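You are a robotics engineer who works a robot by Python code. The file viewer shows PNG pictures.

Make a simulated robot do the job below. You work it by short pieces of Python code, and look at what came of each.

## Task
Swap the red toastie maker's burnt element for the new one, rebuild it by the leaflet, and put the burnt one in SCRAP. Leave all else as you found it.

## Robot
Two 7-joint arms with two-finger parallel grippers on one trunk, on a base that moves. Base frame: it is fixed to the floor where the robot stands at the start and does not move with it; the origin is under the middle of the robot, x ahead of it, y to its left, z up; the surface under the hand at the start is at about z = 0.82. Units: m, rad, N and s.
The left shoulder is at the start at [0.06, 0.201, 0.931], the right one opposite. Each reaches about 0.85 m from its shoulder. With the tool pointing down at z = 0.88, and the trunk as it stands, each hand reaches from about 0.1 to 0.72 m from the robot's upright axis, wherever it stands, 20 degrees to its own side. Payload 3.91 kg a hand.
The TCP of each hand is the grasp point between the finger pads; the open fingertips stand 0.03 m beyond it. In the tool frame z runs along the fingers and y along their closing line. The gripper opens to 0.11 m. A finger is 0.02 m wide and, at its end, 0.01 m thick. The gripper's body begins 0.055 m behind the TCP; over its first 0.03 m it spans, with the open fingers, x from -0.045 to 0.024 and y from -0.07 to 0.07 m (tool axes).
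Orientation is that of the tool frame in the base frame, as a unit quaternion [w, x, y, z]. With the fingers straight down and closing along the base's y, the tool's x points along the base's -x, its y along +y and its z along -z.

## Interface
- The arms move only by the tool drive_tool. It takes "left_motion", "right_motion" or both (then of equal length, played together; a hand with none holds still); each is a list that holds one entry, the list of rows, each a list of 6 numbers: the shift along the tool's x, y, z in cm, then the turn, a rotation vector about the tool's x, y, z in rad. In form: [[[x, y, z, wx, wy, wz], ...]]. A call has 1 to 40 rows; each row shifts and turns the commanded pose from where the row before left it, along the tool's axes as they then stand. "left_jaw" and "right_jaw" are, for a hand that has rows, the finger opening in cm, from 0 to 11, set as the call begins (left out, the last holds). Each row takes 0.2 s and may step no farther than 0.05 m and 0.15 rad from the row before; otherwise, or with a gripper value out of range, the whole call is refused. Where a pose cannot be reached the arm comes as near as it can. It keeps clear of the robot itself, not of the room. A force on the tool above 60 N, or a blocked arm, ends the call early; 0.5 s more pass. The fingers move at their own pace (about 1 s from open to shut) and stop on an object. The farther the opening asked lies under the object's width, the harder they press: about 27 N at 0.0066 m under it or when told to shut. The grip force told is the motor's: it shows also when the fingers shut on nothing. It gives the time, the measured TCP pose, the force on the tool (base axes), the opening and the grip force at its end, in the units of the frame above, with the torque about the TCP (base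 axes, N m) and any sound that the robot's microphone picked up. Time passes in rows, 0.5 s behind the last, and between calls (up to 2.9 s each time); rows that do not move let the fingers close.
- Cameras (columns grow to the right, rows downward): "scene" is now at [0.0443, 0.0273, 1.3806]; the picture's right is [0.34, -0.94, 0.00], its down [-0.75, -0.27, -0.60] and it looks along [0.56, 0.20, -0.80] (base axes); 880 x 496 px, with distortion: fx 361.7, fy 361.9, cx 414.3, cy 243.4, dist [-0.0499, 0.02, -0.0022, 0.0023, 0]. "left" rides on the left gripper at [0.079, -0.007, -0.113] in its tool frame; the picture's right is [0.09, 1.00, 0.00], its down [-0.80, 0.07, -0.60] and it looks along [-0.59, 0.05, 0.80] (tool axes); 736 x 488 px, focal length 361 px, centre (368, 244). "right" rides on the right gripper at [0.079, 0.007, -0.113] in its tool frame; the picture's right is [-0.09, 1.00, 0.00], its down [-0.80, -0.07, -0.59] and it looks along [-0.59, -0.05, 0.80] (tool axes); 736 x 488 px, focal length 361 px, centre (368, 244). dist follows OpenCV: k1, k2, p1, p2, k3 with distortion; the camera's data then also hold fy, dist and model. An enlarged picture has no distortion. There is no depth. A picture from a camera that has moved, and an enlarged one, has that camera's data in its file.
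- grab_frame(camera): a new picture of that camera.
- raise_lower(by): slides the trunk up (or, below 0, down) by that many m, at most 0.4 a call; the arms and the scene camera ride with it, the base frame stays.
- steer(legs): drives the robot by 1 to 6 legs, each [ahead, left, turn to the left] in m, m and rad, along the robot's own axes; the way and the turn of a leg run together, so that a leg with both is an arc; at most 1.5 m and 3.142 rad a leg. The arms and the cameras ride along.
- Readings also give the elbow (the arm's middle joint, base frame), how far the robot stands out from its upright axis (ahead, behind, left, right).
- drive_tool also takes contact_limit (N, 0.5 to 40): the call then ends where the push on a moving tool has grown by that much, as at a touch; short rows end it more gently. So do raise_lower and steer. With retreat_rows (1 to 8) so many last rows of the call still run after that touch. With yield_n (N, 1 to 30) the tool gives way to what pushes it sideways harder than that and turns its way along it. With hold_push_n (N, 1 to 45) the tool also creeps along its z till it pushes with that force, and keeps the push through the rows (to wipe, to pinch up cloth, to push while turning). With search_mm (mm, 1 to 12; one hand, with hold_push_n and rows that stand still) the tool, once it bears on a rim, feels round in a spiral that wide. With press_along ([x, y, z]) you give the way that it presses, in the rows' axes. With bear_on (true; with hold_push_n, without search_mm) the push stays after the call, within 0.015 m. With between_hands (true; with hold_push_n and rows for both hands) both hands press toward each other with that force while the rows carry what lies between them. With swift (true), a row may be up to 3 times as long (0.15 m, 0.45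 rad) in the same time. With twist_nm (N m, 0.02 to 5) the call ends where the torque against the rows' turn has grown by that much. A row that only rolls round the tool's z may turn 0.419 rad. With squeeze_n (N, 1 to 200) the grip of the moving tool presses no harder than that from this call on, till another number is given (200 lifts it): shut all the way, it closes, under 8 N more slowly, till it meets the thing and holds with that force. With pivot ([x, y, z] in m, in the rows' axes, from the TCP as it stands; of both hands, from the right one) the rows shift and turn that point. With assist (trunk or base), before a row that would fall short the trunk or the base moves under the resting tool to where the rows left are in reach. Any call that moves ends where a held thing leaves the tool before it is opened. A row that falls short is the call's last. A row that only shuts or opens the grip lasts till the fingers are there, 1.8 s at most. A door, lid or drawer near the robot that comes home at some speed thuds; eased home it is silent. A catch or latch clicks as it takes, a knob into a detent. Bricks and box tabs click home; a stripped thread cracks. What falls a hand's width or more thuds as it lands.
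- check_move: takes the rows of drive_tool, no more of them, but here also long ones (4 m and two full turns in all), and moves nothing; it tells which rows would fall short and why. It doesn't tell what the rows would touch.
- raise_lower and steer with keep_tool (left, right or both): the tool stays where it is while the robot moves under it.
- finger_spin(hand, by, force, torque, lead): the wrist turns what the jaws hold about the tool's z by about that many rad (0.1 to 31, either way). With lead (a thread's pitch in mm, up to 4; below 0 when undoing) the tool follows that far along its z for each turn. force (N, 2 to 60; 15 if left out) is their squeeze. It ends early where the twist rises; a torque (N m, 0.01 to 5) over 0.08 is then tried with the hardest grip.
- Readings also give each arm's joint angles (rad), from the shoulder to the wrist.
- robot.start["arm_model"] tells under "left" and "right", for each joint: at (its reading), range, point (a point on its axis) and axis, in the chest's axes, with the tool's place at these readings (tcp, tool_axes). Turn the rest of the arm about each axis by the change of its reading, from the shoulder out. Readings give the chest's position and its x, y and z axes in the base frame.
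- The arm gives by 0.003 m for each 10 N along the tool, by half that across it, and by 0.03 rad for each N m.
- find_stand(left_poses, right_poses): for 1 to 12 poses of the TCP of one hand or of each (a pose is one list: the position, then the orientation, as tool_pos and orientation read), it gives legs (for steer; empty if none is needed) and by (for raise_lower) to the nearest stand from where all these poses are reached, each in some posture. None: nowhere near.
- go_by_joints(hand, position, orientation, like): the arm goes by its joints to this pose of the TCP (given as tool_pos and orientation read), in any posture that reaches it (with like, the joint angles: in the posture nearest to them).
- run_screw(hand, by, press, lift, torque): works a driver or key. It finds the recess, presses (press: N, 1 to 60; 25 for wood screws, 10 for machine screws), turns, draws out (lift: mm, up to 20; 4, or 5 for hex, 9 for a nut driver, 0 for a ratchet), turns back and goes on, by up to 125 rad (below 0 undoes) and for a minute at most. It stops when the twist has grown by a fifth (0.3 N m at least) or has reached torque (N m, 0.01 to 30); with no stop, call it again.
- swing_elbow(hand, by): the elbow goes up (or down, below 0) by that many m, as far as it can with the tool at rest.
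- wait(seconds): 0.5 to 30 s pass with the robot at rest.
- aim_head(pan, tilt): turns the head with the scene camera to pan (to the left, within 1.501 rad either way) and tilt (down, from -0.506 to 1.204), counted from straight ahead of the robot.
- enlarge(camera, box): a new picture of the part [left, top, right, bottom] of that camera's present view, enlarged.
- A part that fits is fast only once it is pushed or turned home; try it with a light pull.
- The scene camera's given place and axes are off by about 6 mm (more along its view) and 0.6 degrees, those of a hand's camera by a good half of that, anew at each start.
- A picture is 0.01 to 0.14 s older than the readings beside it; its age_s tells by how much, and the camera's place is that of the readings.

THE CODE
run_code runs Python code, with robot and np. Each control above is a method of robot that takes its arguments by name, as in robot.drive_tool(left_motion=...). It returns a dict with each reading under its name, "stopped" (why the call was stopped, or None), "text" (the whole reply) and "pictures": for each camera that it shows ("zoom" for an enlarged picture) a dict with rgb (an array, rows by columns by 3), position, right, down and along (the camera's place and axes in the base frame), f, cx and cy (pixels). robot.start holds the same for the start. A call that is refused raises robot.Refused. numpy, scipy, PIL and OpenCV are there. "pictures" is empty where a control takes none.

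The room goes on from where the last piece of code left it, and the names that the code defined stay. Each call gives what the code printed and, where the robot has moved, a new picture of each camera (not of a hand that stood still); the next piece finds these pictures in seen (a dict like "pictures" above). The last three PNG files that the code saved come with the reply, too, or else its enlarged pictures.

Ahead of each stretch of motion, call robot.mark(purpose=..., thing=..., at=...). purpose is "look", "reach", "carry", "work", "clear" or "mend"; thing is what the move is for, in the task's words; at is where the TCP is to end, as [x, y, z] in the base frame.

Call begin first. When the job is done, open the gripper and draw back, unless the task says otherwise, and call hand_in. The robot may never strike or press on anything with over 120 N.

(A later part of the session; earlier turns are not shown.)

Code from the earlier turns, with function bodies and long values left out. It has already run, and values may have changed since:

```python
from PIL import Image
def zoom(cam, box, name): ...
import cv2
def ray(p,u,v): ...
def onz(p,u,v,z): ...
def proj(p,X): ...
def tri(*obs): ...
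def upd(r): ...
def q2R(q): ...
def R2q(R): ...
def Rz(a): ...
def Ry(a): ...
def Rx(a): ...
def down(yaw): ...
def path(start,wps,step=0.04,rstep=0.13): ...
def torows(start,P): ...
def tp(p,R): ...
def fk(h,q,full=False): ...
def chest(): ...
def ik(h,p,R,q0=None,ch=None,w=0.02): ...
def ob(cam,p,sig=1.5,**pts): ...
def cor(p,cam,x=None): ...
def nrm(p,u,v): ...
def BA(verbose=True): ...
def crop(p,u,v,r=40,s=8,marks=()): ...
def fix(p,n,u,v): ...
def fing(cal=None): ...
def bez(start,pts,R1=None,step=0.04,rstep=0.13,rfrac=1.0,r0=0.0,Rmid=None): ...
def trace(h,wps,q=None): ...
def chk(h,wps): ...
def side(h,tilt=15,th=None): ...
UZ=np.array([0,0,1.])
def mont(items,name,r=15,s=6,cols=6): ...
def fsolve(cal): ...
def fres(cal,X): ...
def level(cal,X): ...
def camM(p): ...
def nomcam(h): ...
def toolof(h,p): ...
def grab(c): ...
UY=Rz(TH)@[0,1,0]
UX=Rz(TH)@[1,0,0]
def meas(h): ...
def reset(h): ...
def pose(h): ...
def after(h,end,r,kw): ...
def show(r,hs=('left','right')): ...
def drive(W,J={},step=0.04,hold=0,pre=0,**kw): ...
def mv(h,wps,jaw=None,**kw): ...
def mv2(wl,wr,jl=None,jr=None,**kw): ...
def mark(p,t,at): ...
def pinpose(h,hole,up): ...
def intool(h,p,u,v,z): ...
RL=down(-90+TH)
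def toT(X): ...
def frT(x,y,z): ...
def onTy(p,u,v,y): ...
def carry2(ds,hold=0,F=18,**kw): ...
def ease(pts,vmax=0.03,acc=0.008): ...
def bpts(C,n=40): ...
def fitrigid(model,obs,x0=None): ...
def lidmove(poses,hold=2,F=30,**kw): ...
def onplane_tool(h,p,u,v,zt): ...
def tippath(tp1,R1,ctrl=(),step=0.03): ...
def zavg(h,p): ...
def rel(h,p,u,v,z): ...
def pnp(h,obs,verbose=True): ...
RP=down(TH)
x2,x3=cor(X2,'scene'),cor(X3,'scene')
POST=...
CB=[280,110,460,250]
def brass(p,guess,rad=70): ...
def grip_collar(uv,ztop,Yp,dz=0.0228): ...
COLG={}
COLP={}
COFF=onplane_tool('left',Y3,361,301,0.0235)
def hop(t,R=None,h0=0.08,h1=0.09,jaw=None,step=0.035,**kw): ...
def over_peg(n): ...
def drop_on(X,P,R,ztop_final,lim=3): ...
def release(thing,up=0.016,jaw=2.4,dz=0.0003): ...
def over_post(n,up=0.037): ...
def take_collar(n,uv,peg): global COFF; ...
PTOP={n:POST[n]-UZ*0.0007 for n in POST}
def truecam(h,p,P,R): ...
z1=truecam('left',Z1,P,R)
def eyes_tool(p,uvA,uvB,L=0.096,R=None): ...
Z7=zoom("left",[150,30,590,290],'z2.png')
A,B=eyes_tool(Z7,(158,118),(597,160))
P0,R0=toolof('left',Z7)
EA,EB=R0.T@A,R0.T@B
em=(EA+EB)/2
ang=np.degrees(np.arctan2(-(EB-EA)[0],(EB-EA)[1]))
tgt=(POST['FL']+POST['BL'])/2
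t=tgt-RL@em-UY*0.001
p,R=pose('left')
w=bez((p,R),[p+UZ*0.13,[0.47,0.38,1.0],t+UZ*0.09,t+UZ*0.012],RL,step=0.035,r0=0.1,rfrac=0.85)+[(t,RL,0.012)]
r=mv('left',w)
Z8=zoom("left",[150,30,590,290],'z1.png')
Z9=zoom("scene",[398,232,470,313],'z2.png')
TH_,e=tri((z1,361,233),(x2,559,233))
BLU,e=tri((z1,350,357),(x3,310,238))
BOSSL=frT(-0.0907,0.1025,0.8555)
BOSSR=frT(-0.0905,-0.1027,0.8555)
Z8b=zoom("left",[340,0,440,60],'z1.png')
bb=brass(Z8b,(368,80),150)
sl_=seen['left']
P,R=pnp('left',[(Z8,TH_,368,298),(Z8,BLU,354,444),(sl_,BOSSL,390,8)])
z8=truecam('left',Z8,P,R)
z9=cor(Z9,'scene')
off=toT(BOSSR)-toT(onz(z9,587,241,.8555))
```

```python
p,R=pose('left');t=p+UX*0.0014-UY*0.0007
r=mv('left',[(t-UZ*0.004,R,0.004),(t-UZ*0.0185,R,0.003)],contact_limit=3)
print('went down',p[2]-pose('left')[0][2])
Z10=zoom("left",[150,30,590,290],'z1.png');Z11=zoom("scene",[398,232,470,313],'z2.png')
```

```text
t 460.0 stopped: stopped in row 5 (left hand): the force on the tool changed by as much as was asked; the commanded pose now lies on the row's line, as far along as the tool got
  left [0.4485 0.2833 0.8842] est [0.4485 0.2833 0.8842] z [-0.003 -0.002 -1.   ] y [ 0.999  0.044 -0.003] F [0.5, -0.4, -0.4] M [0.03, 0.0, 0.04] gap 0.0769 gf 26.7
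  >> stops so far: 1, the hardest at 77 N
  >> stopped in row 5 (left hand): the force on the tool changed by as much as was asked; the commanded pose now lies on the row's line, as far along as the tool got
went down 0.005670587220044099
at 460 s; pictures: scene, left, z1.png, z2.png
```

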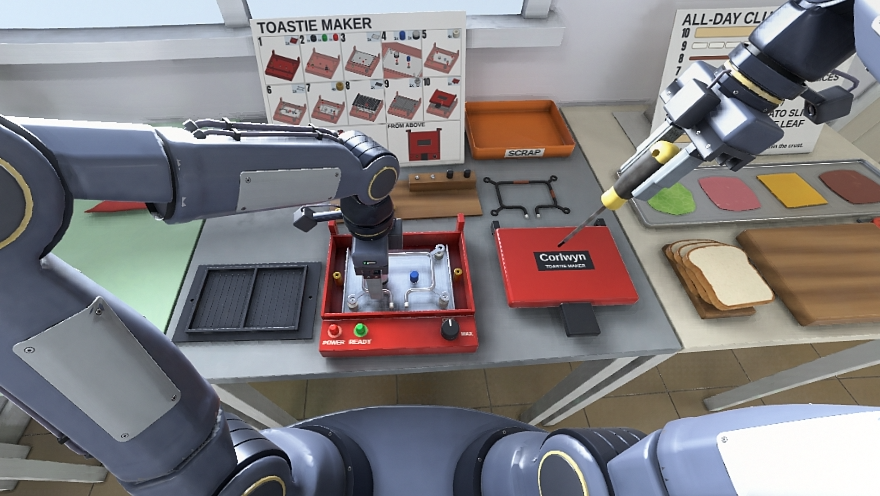

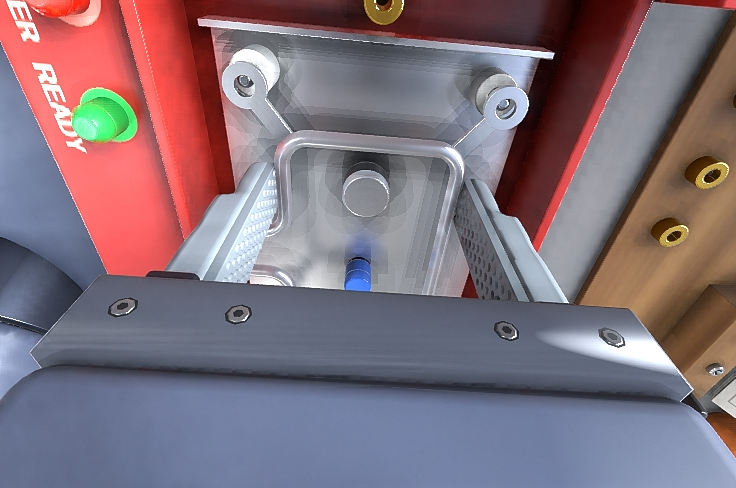

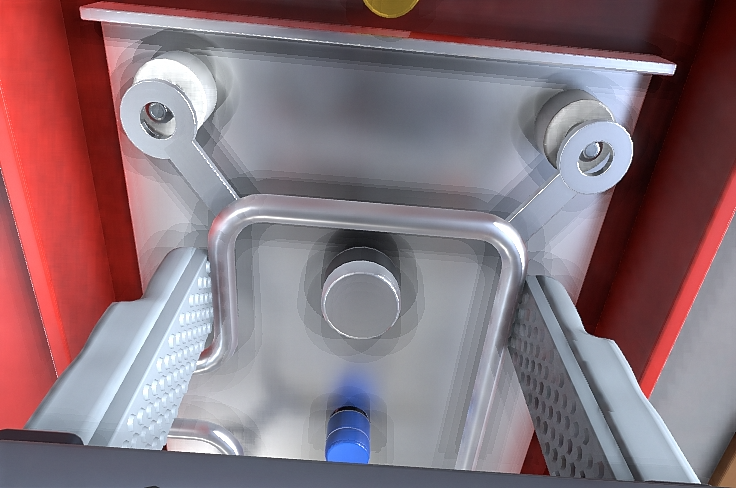

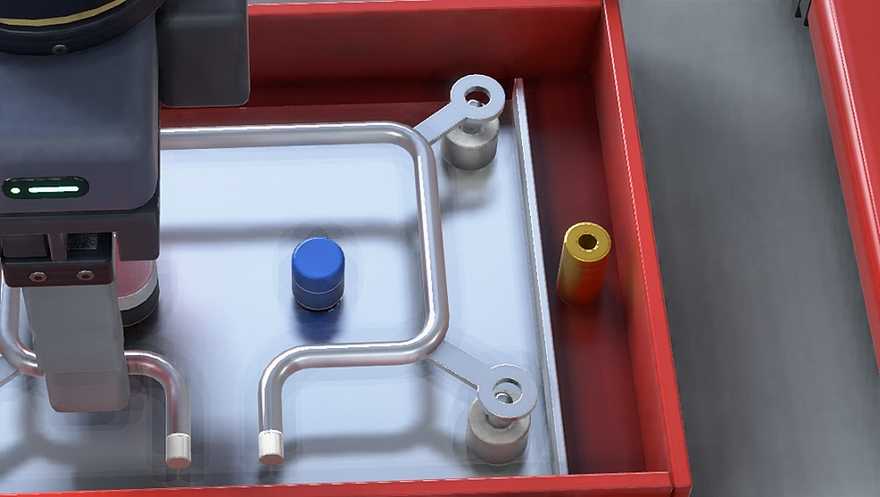

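```python
Z12=zoom("left",[215,45,295,115],'a.png');Z13=zoom("left",[465,65,545,135],'b.png');Z14=zoom("scene",[425,240,455,262],'c.png');Z15=zoom("scene",[428,289,458,311],'d.png')
Image.fromarray(np.vstack([np.hstack([Z12['rgb'],Z13['rgb']]),np.hstack([cv2.resize(Z14['rgb'],(736,415)),cv2.resize(Z15['rgb'],(736,415))])])).save('z1.png')
P,R=pnp('left',[(Z10,TH_,361,305),(Z10,PTOP['FL'],157,111),(Z10,PTOP['BL'],592,151)])
for n,E in(('FL',EA),('BL',EB)):print(n,toT(P+R@E),toT(POST[n]))
for n,E in(('FR',EA),('BR',EB)):print('rigid',n,toT(P+R@(E+0.15*np.array([-np.cos(np.radians(ang)),-np.sin(np.radians(ang)),0]))))
```

```text
pnp res [ 0.17  0.14  0.02 -0.29 -0.17  0.08] dx [-0.2  2.1 -1.1 -0.4 -0.4 -1.5] true-est [ 0.1  1.4 -1. ]
FL [-0.138   0.0737  0.8573] [-0.1388  0.0747  0.8555]
BL [-0.042   0.0736  0.8571] [-0.043   0.0747  0.8555]
rigid FR [-0.1382 -0.0763  0.8577]
rigid BR [-0.0422 -0.0764  0.8575]
at 460 s; pictures: c.png, d.png, z1.png
```

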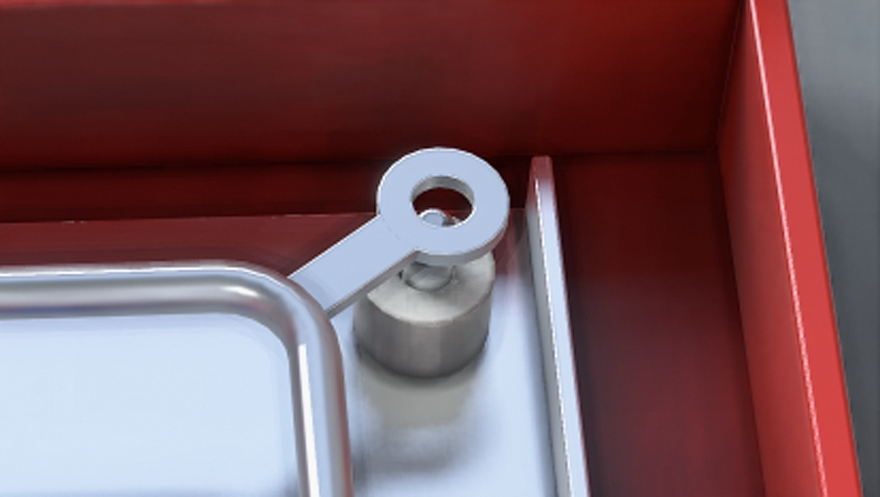

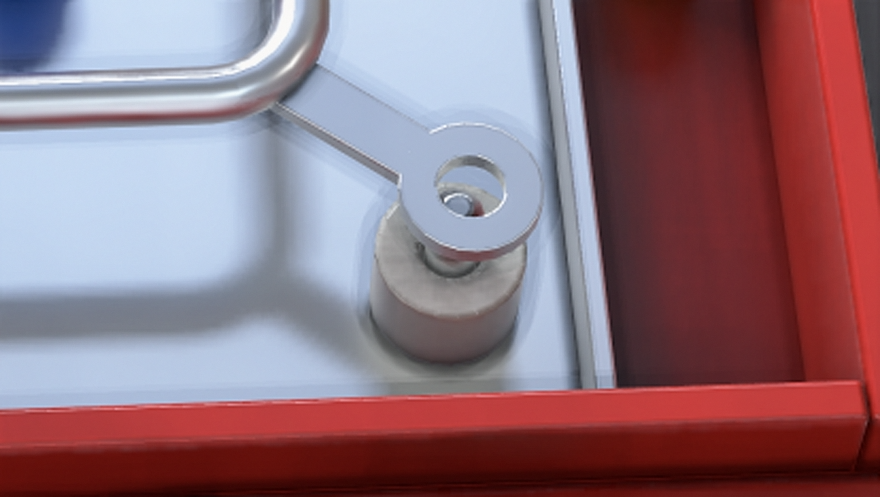

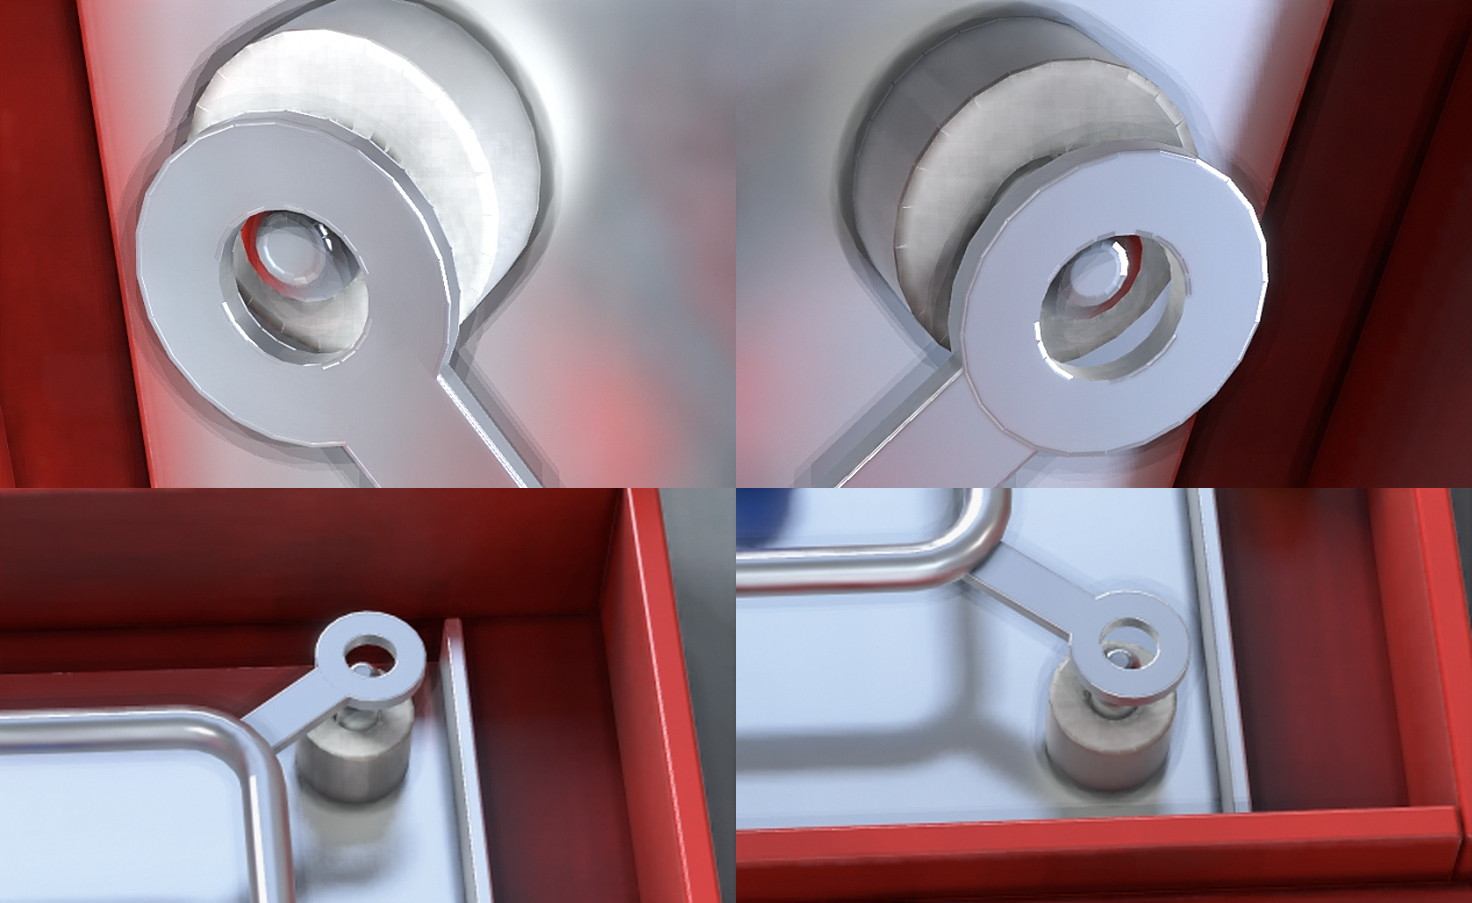

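```python
p,R=pose('left');t=p-UX*0.0009+UY*0.0012
r=mv('left',[(t,R),(t-UZ*0.0105,R,0.002)],contact_limit=3.5)
print('went down',p[2]-pose('left')[0][2])
Z10=zoom("left",[150,30,590,290],'z1.png');Z11=zoom("scene",[398,232,470,313],'z2.png')
```

```text
t 461.8 stopped: None
  left [0.4476 0.2833 0.8733] est [0.4475 0.2839 0.8735] z [-0.003 -0.002 -1.   ] y [ 0.999  0.042 -0.003] F [0.1, 1.1, -1.6] M [0.06, 0.02, -0.01] gap 0.0769 gf 26.6
  >> stops so far: 1, the hardest at 77 N
went down 0.010681325578114964
at 462 s; pictures: scene, left, z1.png, z2.png
```

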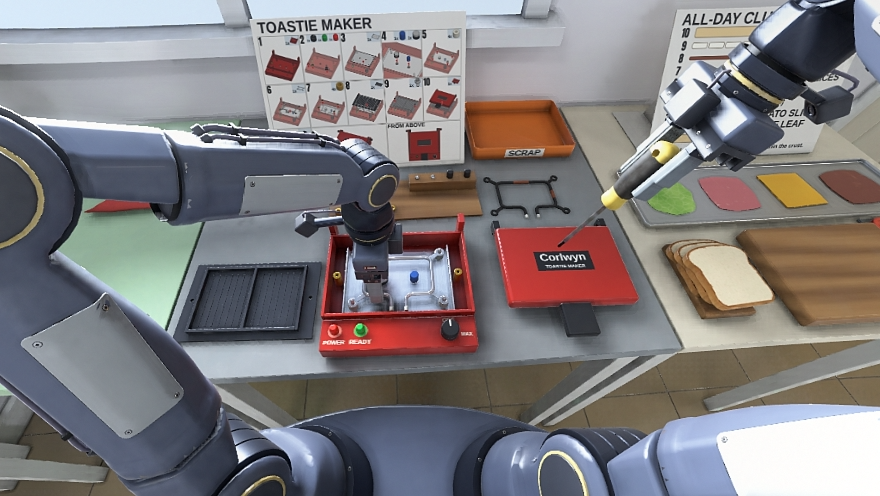

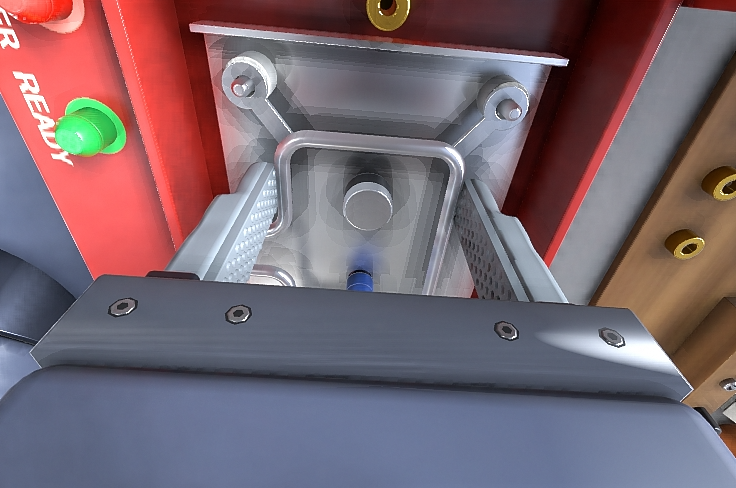

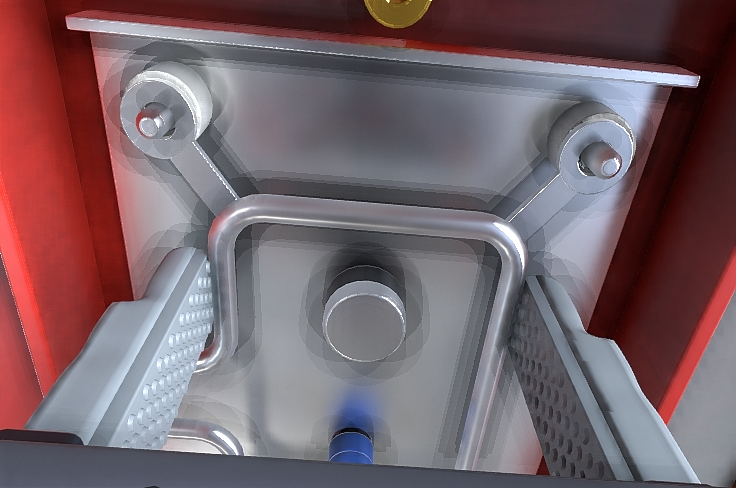

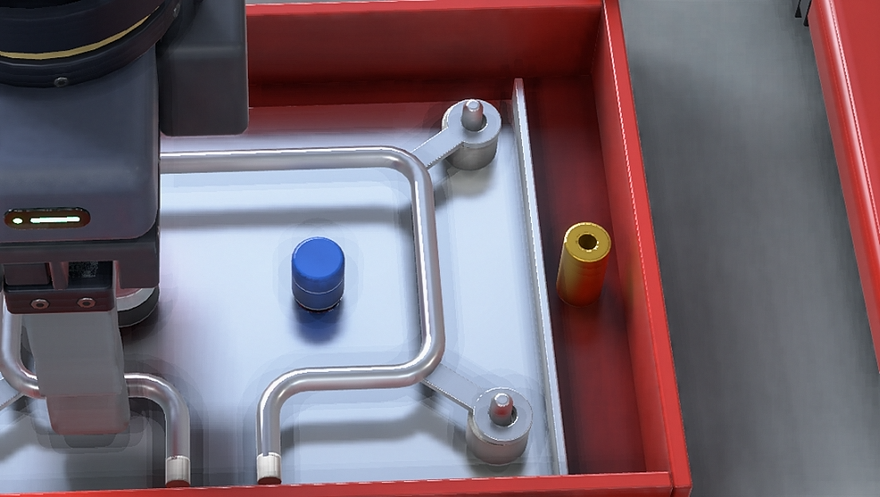

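```python
p,R=pose('left')
r=mv('left',[(p-UZ*0.0025,R,0.001)],contact_limit=3)
print('went down',p[2]-pose('left')[0][2])
p,R=pose('left');mark('clear','new element',p+UZ*0.03)
r=mv('left',[(None,None),(None,None),(None,None),(p+UZ*0.03,RL,0.015)],jaw=8.8)
Z10=zoom("left",[150,0,590,290],'z3.png')
def over_collar(n):
    t=COLP[n][0]+UZ*0.015;t[2]=0.875;mark('reach','brass collar',COLP[n][0]);hop(t,RP,h0=0.08,h1=0.1,jaw=2.4)
    return zoom("left",CB,'z2.png')
Y1=over_collar('p4');print(brass(Y1,(360,255)))
```

```text
t 463.1 stopped: stopped in row 3 (left hand): the force on the tool changed by as much as was asked; the commanded pose now lies on the row's line, as far along as the tool got
  left [0.448  0.2834 0.873 ] est [0.448  0.2834 0.873 ] z [-0.003 -0.003 -1.   ] y [ 0.999  0.044 -0.003] F [0.7, 0.6, -0.9] M [0.05, -0.02, 0.01] gap 0.0769 gf 26.9
  >> stops so far: 1, the hardest at 77 N
  >> stopped in row 3 (left hand): the force on the tool changed by as much as was asked; the commanded pose now lies on the row's line, as far along as the tool got
went down 0.0004888368811274413
t 464.9 stopped: None
  left [0.4484 0.2844 0.9036] est [0.4482 0.2839 0.9033] z [ 0.005 -0.001 -1.   ] y [0.999 0.034 0.004] F [0.5, 0.1, -0.4] M [0.0, 0.02, 0.01] gap 0.0881 gf 0.1
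  >> stops so far: 1, the hardest at 77 N
t 468.8 stopped: None
  left [0.615  0.2696 0.8751] est [0.615 0.268 0.875] z [-0.001  0.003 -1.   ] y [-0.037  0.999  0.003] F [-0.6, 0.0, 0.3] M [-0.02, -0.04, -0.03] gap 0.0244 gf 0.0
  >> stops so far: 1, the hardest at 77 N
(np.float64(345.0), np.float64(249.2725), np.int32(111))
at 469 s; pictures: scene, left, z3.png, z2.png
```

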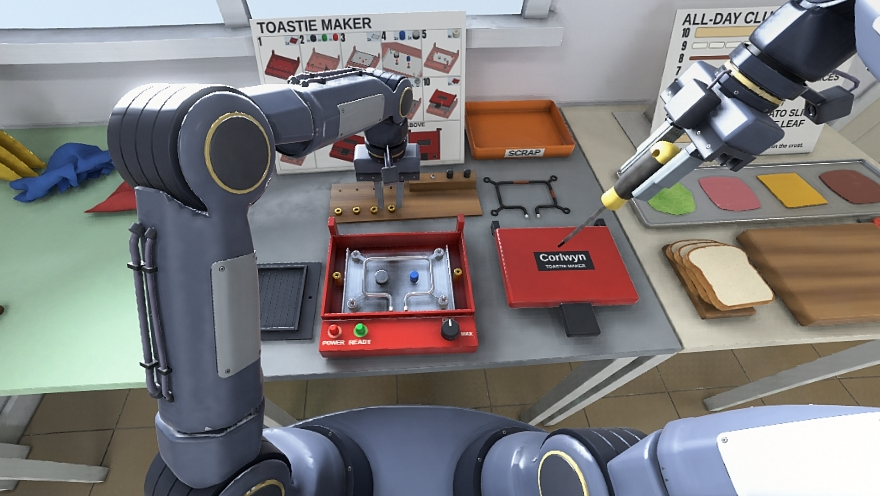

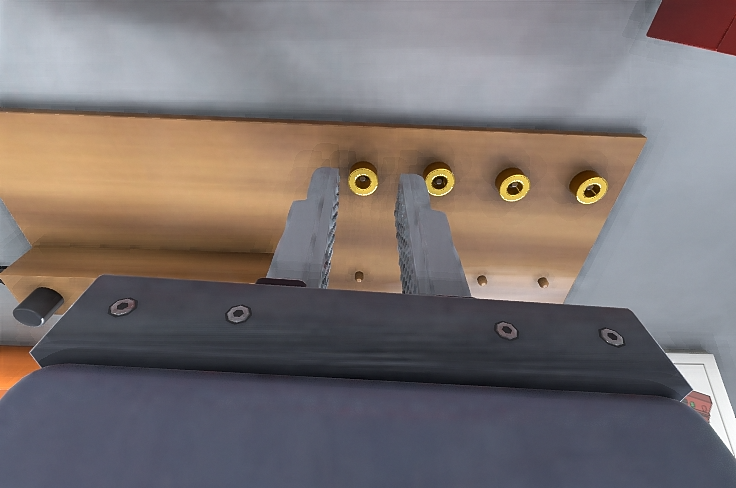

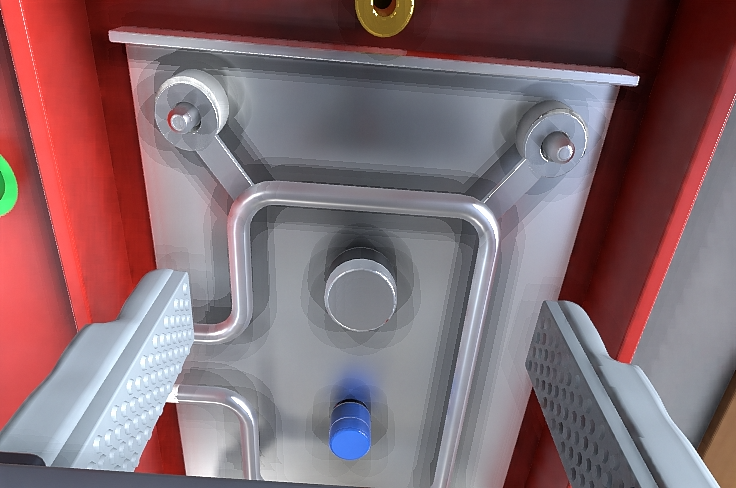

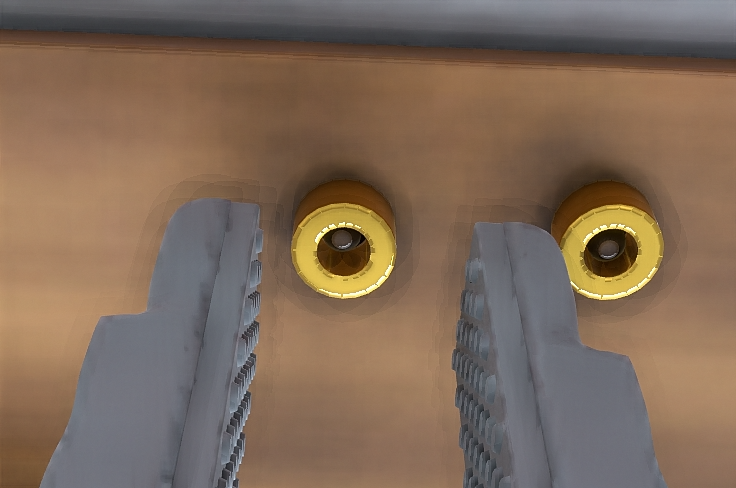

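```python
def fetch_collar(uv,post):
    global COFF
    grip_collar(uv,0.8365,Y1,dz=0.0233)
    p,R=pose('left');mark('carry','brass collar',COLG[post][0])
    r=mv('left',[(p+UZ*0.004,R,0.004),(p+UZ*0.012,R,0.008)])
    assert 0.011<r['left_finger_gap']<0.014
    t=COLG[post][0]+UZ*0.026
    hop(t,RP,h0=0.1,h1=0.07)
    Y=zoom("left",CB,'z2.png');return Y
Y4=fetch_collar((344,251),'BR')
```

```text
offset [ 0.0002 -0.0021 -0.0385]
t 469.9 stopped: None
  left [0.6157 0.267  0.8597] est [0.6153 0.2662 0.8598] z [-0.004  0.004 -1.   ] y [-0.037  0.999  0.004] F [0.8, -0.4, -0.6] M [-0.02, 0.0, -0.01] gap 0.0244 gf 0.2
  >> stops so far: 1, the hardest at 77 N
t 470.6 stopped: None
  left [0.6149 0.266  0.8598] est [0.6152 0.2662 0.8598] z [ 0.004  0.005 -1.   ] y [-0.038  0.999  0.005] F [0.7, 0.3, 0.8] M [-0.03, -0.01, -0.02] gap 0.0128 gf 26.8
  >> left_mean force: [0.1, -0.1, -0.02]
  >> right_mean force: [-0.06, -0.17, -0.83]
  >> stops so far: 1, the hardest at 77 N
t 471.5 stopped: None
  left [0.6147 0.2656 0.8723] est [0.6152 0.2661 0.8719] z [ 0.004  0.005 -1.   ] y [-0.037  0.999  0.005] F [0.5, -0.5, -0.1] M [-0.02, 0.02, 0.0] gap 0.0128 gf 26.5
  >> stops so far: 1, the hardest at 77 N
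t 473.4 stopped: None
  left [0.4998 0.1786 0.9061] est [0.4999 0.1764 0.9048] z [ 0.    -0.001 -1.   ] y [-0.036  0.999 -0.001] F [-0.8, 0.1, 0.8] M [-0.03, -0.01, 0.02] gap 0.0128 gf 27.3
  >> stops so far: 1, the hardest at 77 N
at 473 s; pictures: scene, left, z2.png
```

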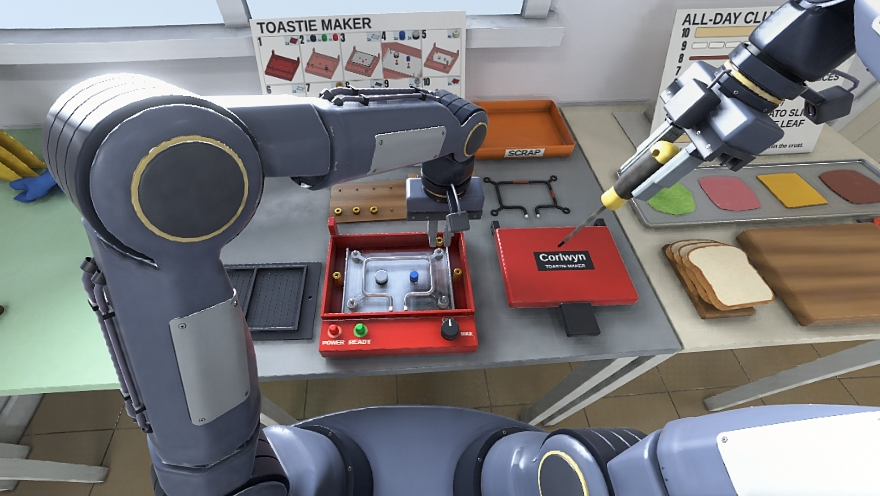

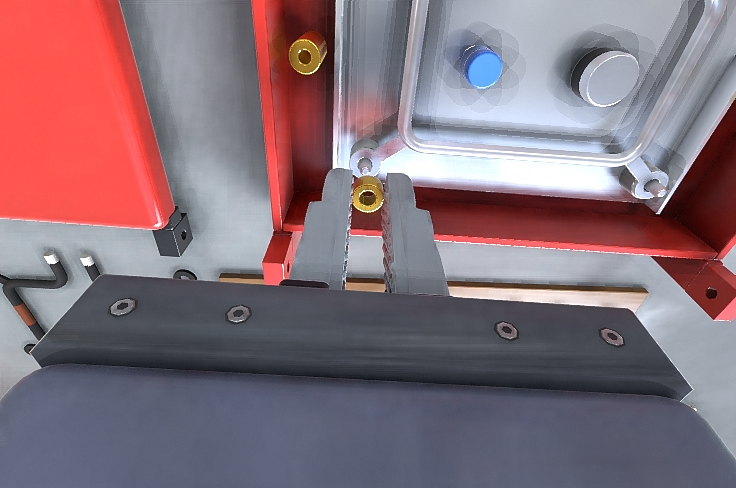

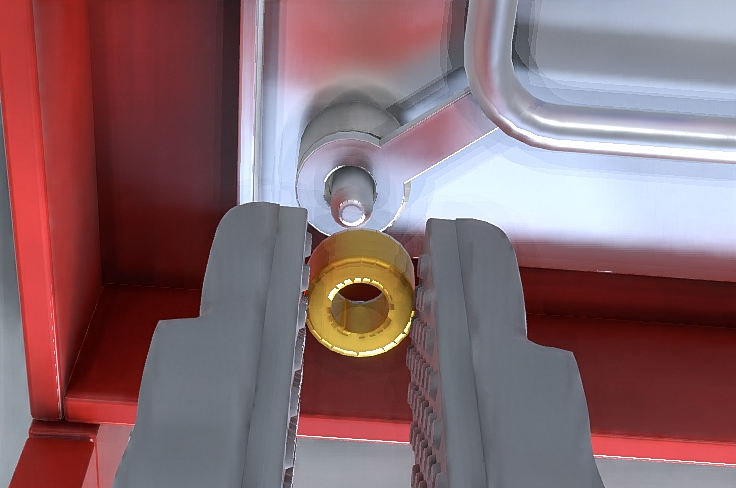

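```python
def seat_collar(post,obs,cuv):
    global COFF
    COFF=onplane_tool('left',Y4,*cuv,0.0235);print(COFF)
    P,R=pnp('left',obs)
    c=P+R@COFF;d=POST[post]-c;print('offset',d);assert np.linalg.norm(d[:2])<0.005
    p,R0=pose('left');t=p+[d[0],d[1],0];dz=d[2]
    r=mv('left',[(t+UZ*(dz+0.011),R0,0.005),(t+UZ*(dz-0.0012),R0,0.0025)],contact_limit=5)
    print('left to go',pose('left')[0][2]-(p[2]+dz))
    return zoom("left",CB,'z1.png')
sl_=seen['left']
Y5=seat_collar('BR',[(Y4,PTOP['BR'],352,214),(sl_,PTOP['BL'],660,191),(sl_,BOSSR,305,56),(sl_,BLU,484,70),(sl_,TH_,613,79)],(361,308))
```

```text
[-0.      0.0001  0.0235]
pnp res [-0.17 -0.86  0.79  0.15  0.1   0.07  0.21 -0.21 -1.62  0.46] dx [-0.6  1.6 -0.5  7.5 -1.5 -3.1] true-est [0.3 3.2 0.5]
offset [-0.0004 -0.0014 -0.0263]
t 475.3 stopped: stopped in row 7 (left hand): the force on the tool changed by as much as was asked; the commanded pose now lies on the row's line, as far along as the tool got
  left [0.4979 0.1753 0.8881] est [0.4979 0.1753 0.8881] z [-0.002 -0.001 -1.   ] y [-0.037  0.999 -0.001] F [-0.9, -0.5, -0.3] M [0.01, -0.02, -0.04] gap 0.0128 gf 27.0
  >> stops so far: 1, the hardest at 77 N
  >> stopped in row 7 (left hand): the force on the tool changed by as much as was asked; the commanded pose now lies on the row's line, as far along as the tool got
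left to go 0.00964505371484059
at 475 s; pictures: scene, left, z1.png
```

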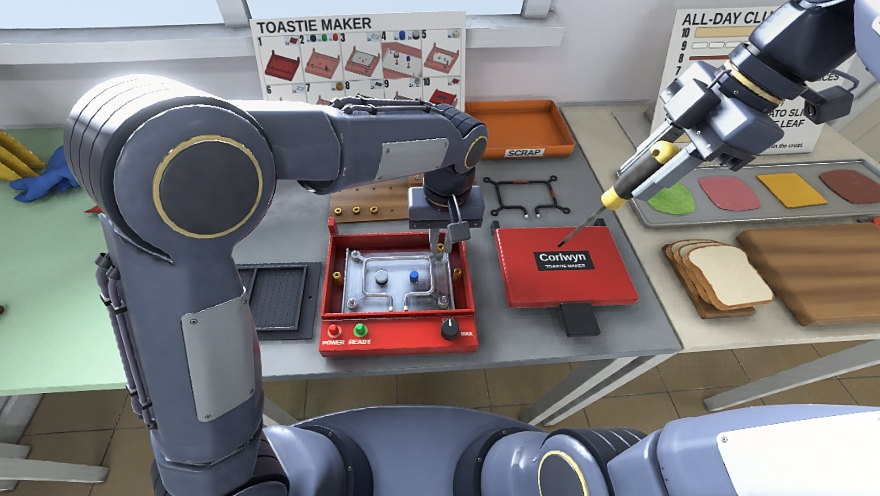

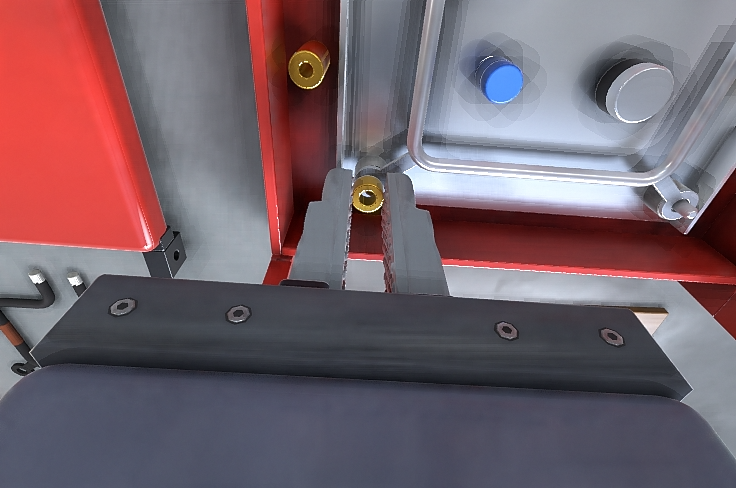

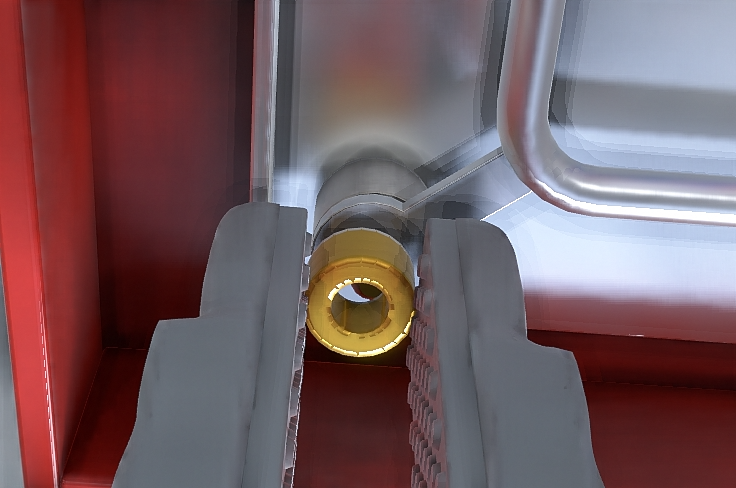

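```python
sl_=seen['left']
Ya=zoom("left",[270,20,550,130],'z1.png');Yb=zoom("left",[590,50,736,240],'z2.png')
```

```text
at 475 s; pictures: z1.png, z2.png
```

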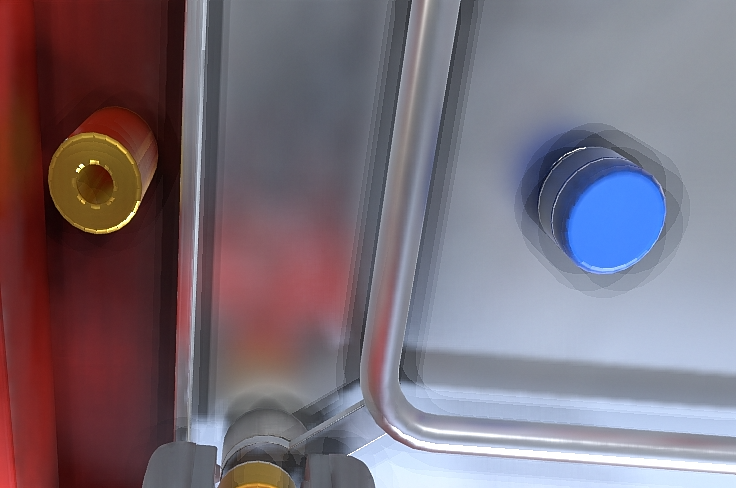

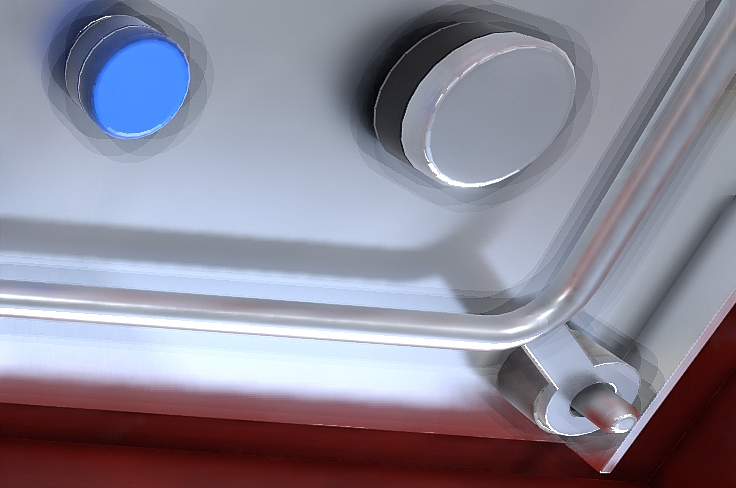

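```python
import inspect
print(pose('left'))
print(PTOP, POST, BOSSR, BLU, TH_)
```

```text
(array([0.4979, 0.1753, 0.8881]), array([[-0.9993, -0.0369, -0.0018],
       [-0.0369,  0.9993, -0.0012],
       [ 0.0018, -0.0012, -1.    ]]))
{'BL': array([0.494 , 0.3281, 0.8548]), 'FL': array([0.3983, 0.3244, 0.8548]), 'BR': array([0.4999, 0.1784, 0.8548]), 'FR': array([0.4041, 0.1747, 0.8548])} {'BL': array([0.494 , 0.3281, 0.8555]), 'FL': array([0.3983, 0.3244, 0.8555]), 'BR': array([0.4999, 0.1784, 0.8555]), 'FR': array([0.4041, 0.1747, 0.8555])} [0.4535 0.149  0.8555] [0.4506 0.2236 0.8503] [0.4484 0.2793 0.8489]
at 475 s; pictures: none, as the robot has not moved
```

```python
P,R=pnp('left',[(Ya,BOSSR,94,184),(Ya,BLU,618,222),(Yb,BLU,143,88),(Yb,TH_,502,116),(Yb,PTOP['BL'],624,425)])
c=P+R@COFF
print(c, POST['BR']-c, COFF)
Y5=zoom('left',CB,'z1.png')
Y6=zoom('left',[320,140,420,210],'z2.png')
S=zoom('scene',[380,190,470,250],'z3.png')
```

```text
pnp res [ 0.3  -0.31 -0.09 -0.06 -0.1   0.02 -0.85  0.42  0.7  -0.07] dx [ 1.2  1.7 -2.1  3.1 -3.1 -0.1] true-est [ 1.5  1.6 -2.2]
[0.4994 0.177  0.8624] [ 0.0004  0.0015 -0.0069] [-0.      0.0001  0.0235]
at 475 s; pictures: z1.png, z2.png, z3.png
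```

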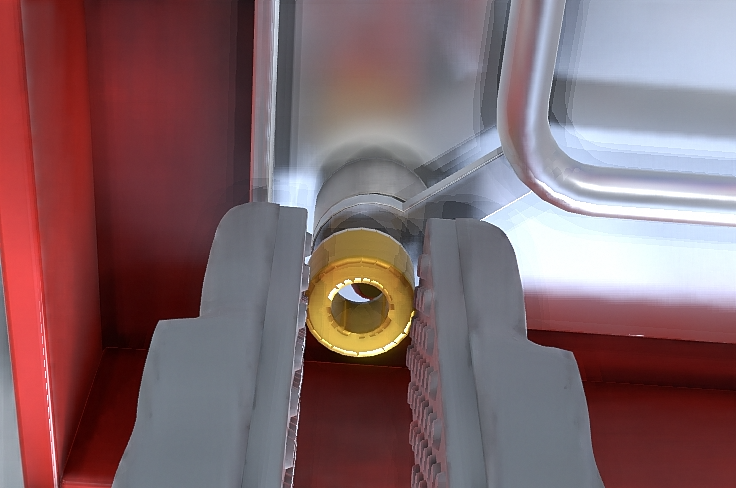

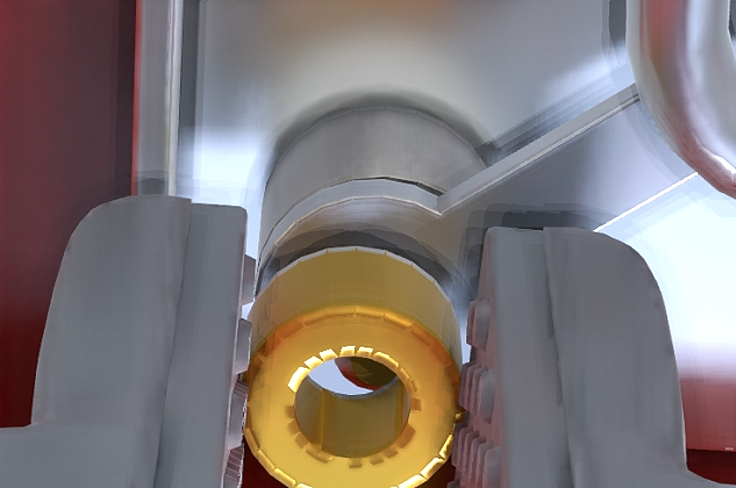

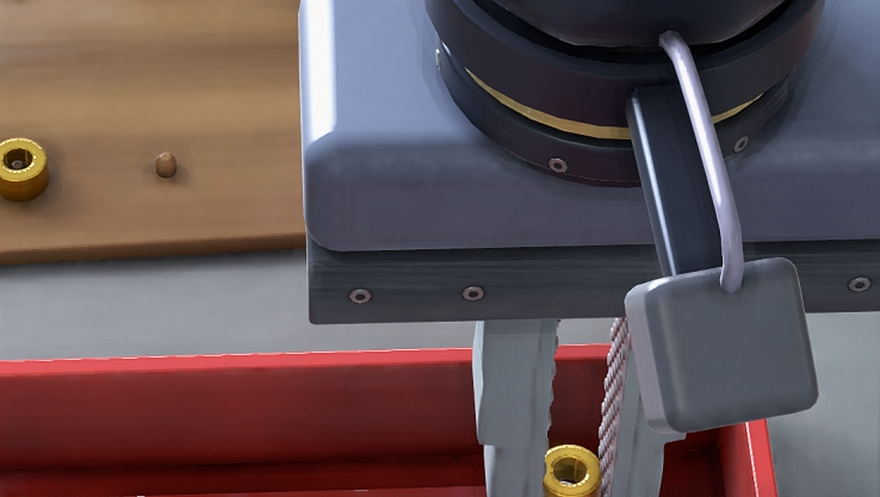

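```python
S=zoom('scene',[415,225,465,265],'z3.png')
for X in (c, POST['BR'], POST['BR']-UZ*0.01): print(proj(cor(S,'scene'),X))
print(proj(cor(Y6,'left'),c))
```

```text
[444.8003 274.2377]
[431.3561 300.1099]
[427.2505 340.2985]
[379.3939 411.1281]
at 475 s; pictures: z3.png
```

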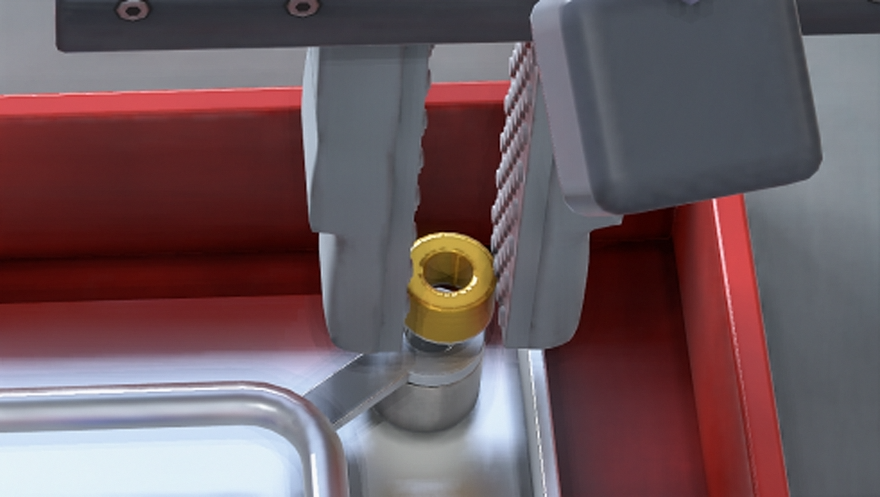

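```python
p,R0=pose('left');mark('carry','brass collar',p+[0.0002,0.0015,-0.008])
t=p+[0.0002,0.0014,0]
r=mv('left',[(t+UZ*0.0005,R0,0.002),(None,None),(t-UZ*0.0085,R0,0.002)],contact_limit=5)
print(pose('left')[0]-p)
Y5=zoom('left',CB,'z1.png');S=zoom('scene',[415,225,465,265],'z3.png')
```

```text
t 476.9 stopped: None
  left [0.4992 0.176  0.8793] est [0.4981 0.1767 0.8796] z [ 0.002 -0.002 -1.   ] y [-0.037  0.999 -0.002] F [-0.3, 0.8, 2.7] M [0.02, -0.01, -0.01] gap 0.0128 gf 27.1
  >> stops so far: 1, the hardest at 77 N
[ 0.0002  0.0014 -0.0085]
at 477 s; pictures: scene, left, z1.png, z3.png
```

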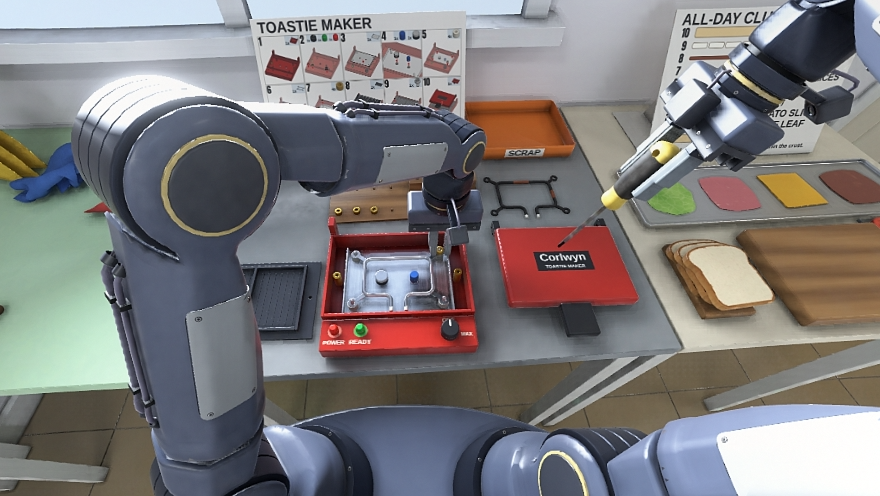

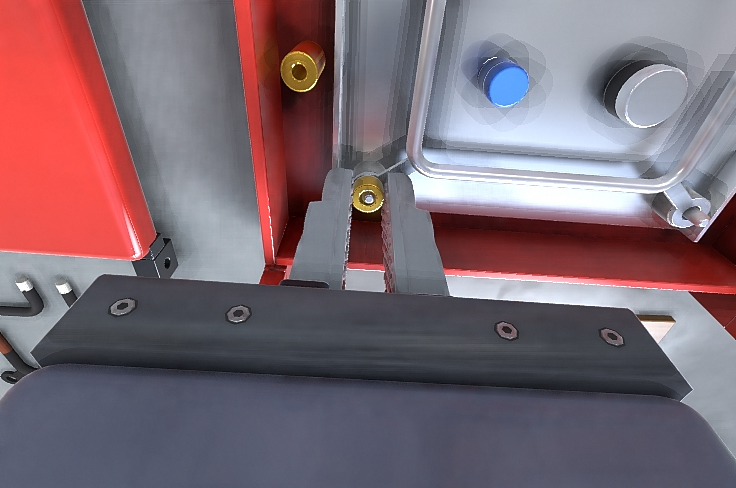

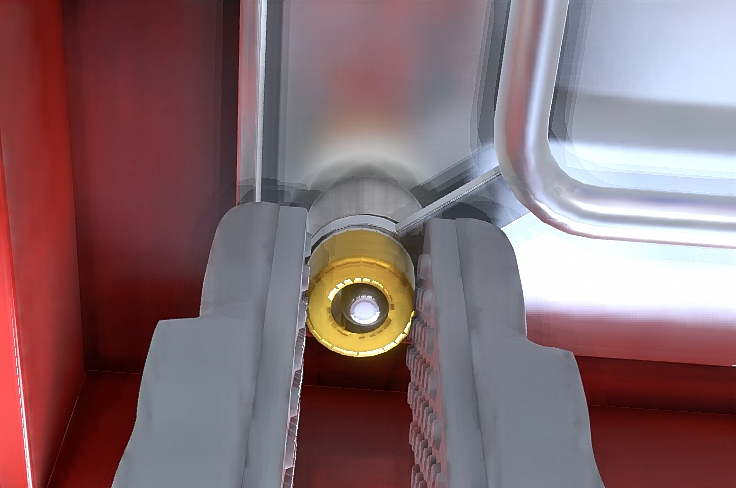

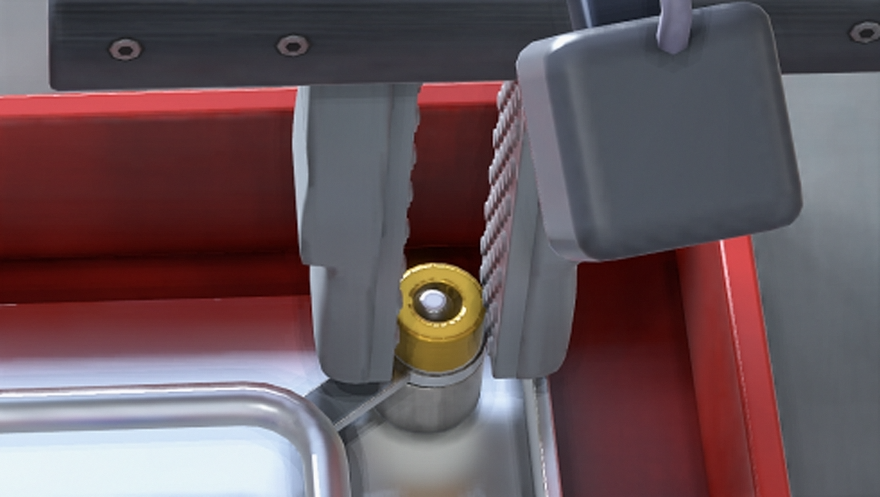

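```python
SEATED={'BR':pose('left')}
release('brass collar')
Y1=over_collar('p3')
print(brass(Y1,(365,220)))
```

```text
t 478.9 stopped: None
  left [0.4997 0.1764 0.8947] est [0.4989 0.1765 0.8951] z [ 0.001 -0.001 -1.   ] y [-0.037  0.999 -0.001] F [-0.4, -0.1, 0.2] M [-0.02, -0.01, 0.01] gap 0.024 gf 0.0
  >> stops so far: 1, the hardest at 77 N
t 480.7 stopped: None
  left [0.6122 0.3017 0.8738] est [0.6116 0.3014 0.8746] z [-0.001 -0.003 -1.   ] y [-0.037  0.999 -0.003] F [-0.5, -0.3, -0.4] M [0.01, -0.04, 0.0] gap 0.024 gf 0.0
  >> stops so far: 1, the hardest at 77 N
(np.float64(373.5), np.float64(242.2), np.int32(120))
at 481 s; pictures: scene, left, z2.png
```

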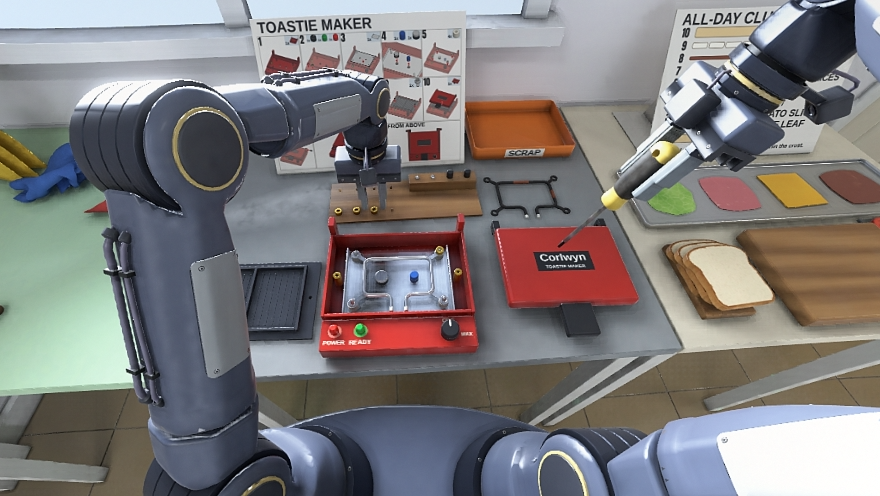

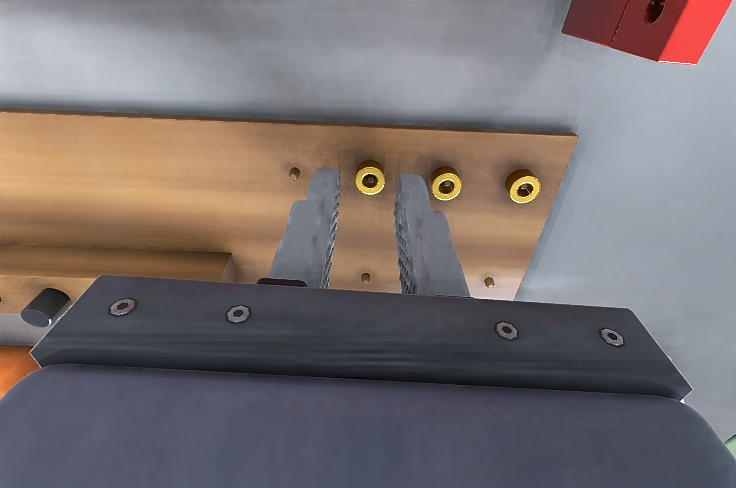

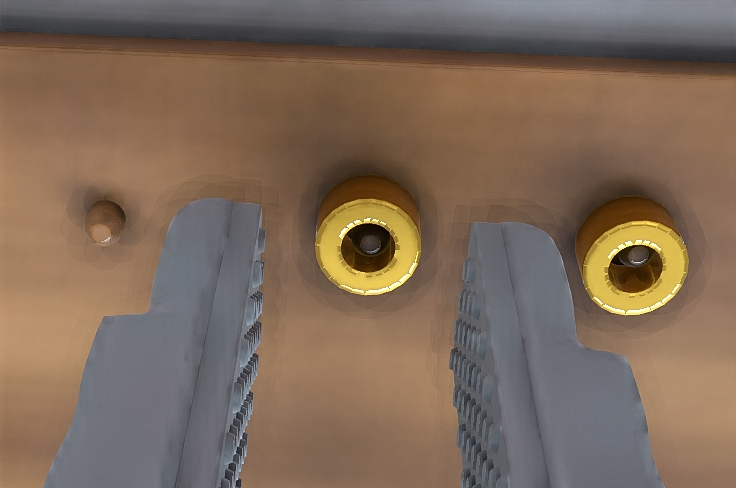

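```python
Y4=fetch_collar((368.5,247),'FR')
Ya=zoom('left',[270,20,620,250],'z1.png')
```

```text
offset [-0.0011  0.0008 -0.0378]
t 481.7 stopped: None
  left [0.6098 0.3028 0.8594] est [0.6103 0.3023 0.8599] z [ 0.001  0.    -1.   ] y [-0.038  0.999  0.   ] F [-0.6, 0.3, -0.2] M [-0.01, -0.02, 0.03] gap 0.024 gf 0.1
  >> stops so far: 1, the hardest at 77 N
t 482.7 stopped: None
  left [0.6093 0.3023 0.8604] est [0.6101 0.3023 0.86  ] z [-0.002 -0.    -1.   ] y [-0.037  0.999 -0.   ] F [-0.4, -0.5, -0.3] M [-0.01, 0.01, -0.02] gap 0.0131 gf 26.8
  >> left_mean force: [0.29, -0.05, 0.11]
  >> right_mean force: [-0.04, 0.3, -0.55]
  >> stops so far: 1, the hardest at 77 N
t 483.5 stopped: None
  left [0.6101 0.3019 0.8714] est [0.6101 0.3022 0.8719] z [-0.001 -0.001 -1.   ] y [-0.037  0.999 -0.001] F [0.0, -0.1, 0.0] M [-0.02, -0.01, -0.04] gap 0.0131 gf 27.1
  >> stops so far: 1, the hardest at 77 N
t 485.8 stopped: None
  left [0.403  0.1718 0.9036] est [0.4031 0.1717 0.9041] z [-0.002  0.    -1.   ] y [-0.039  0.999  0.001] F [0.3, -0.2, -0.6] M [0.03, -0.02, -0.02] gap 0.0131 gf 26.6
  >> stops so far: 1, the hardest at 77 N
at 486 s; pictures: scene, left, z2.png, z1.png
```

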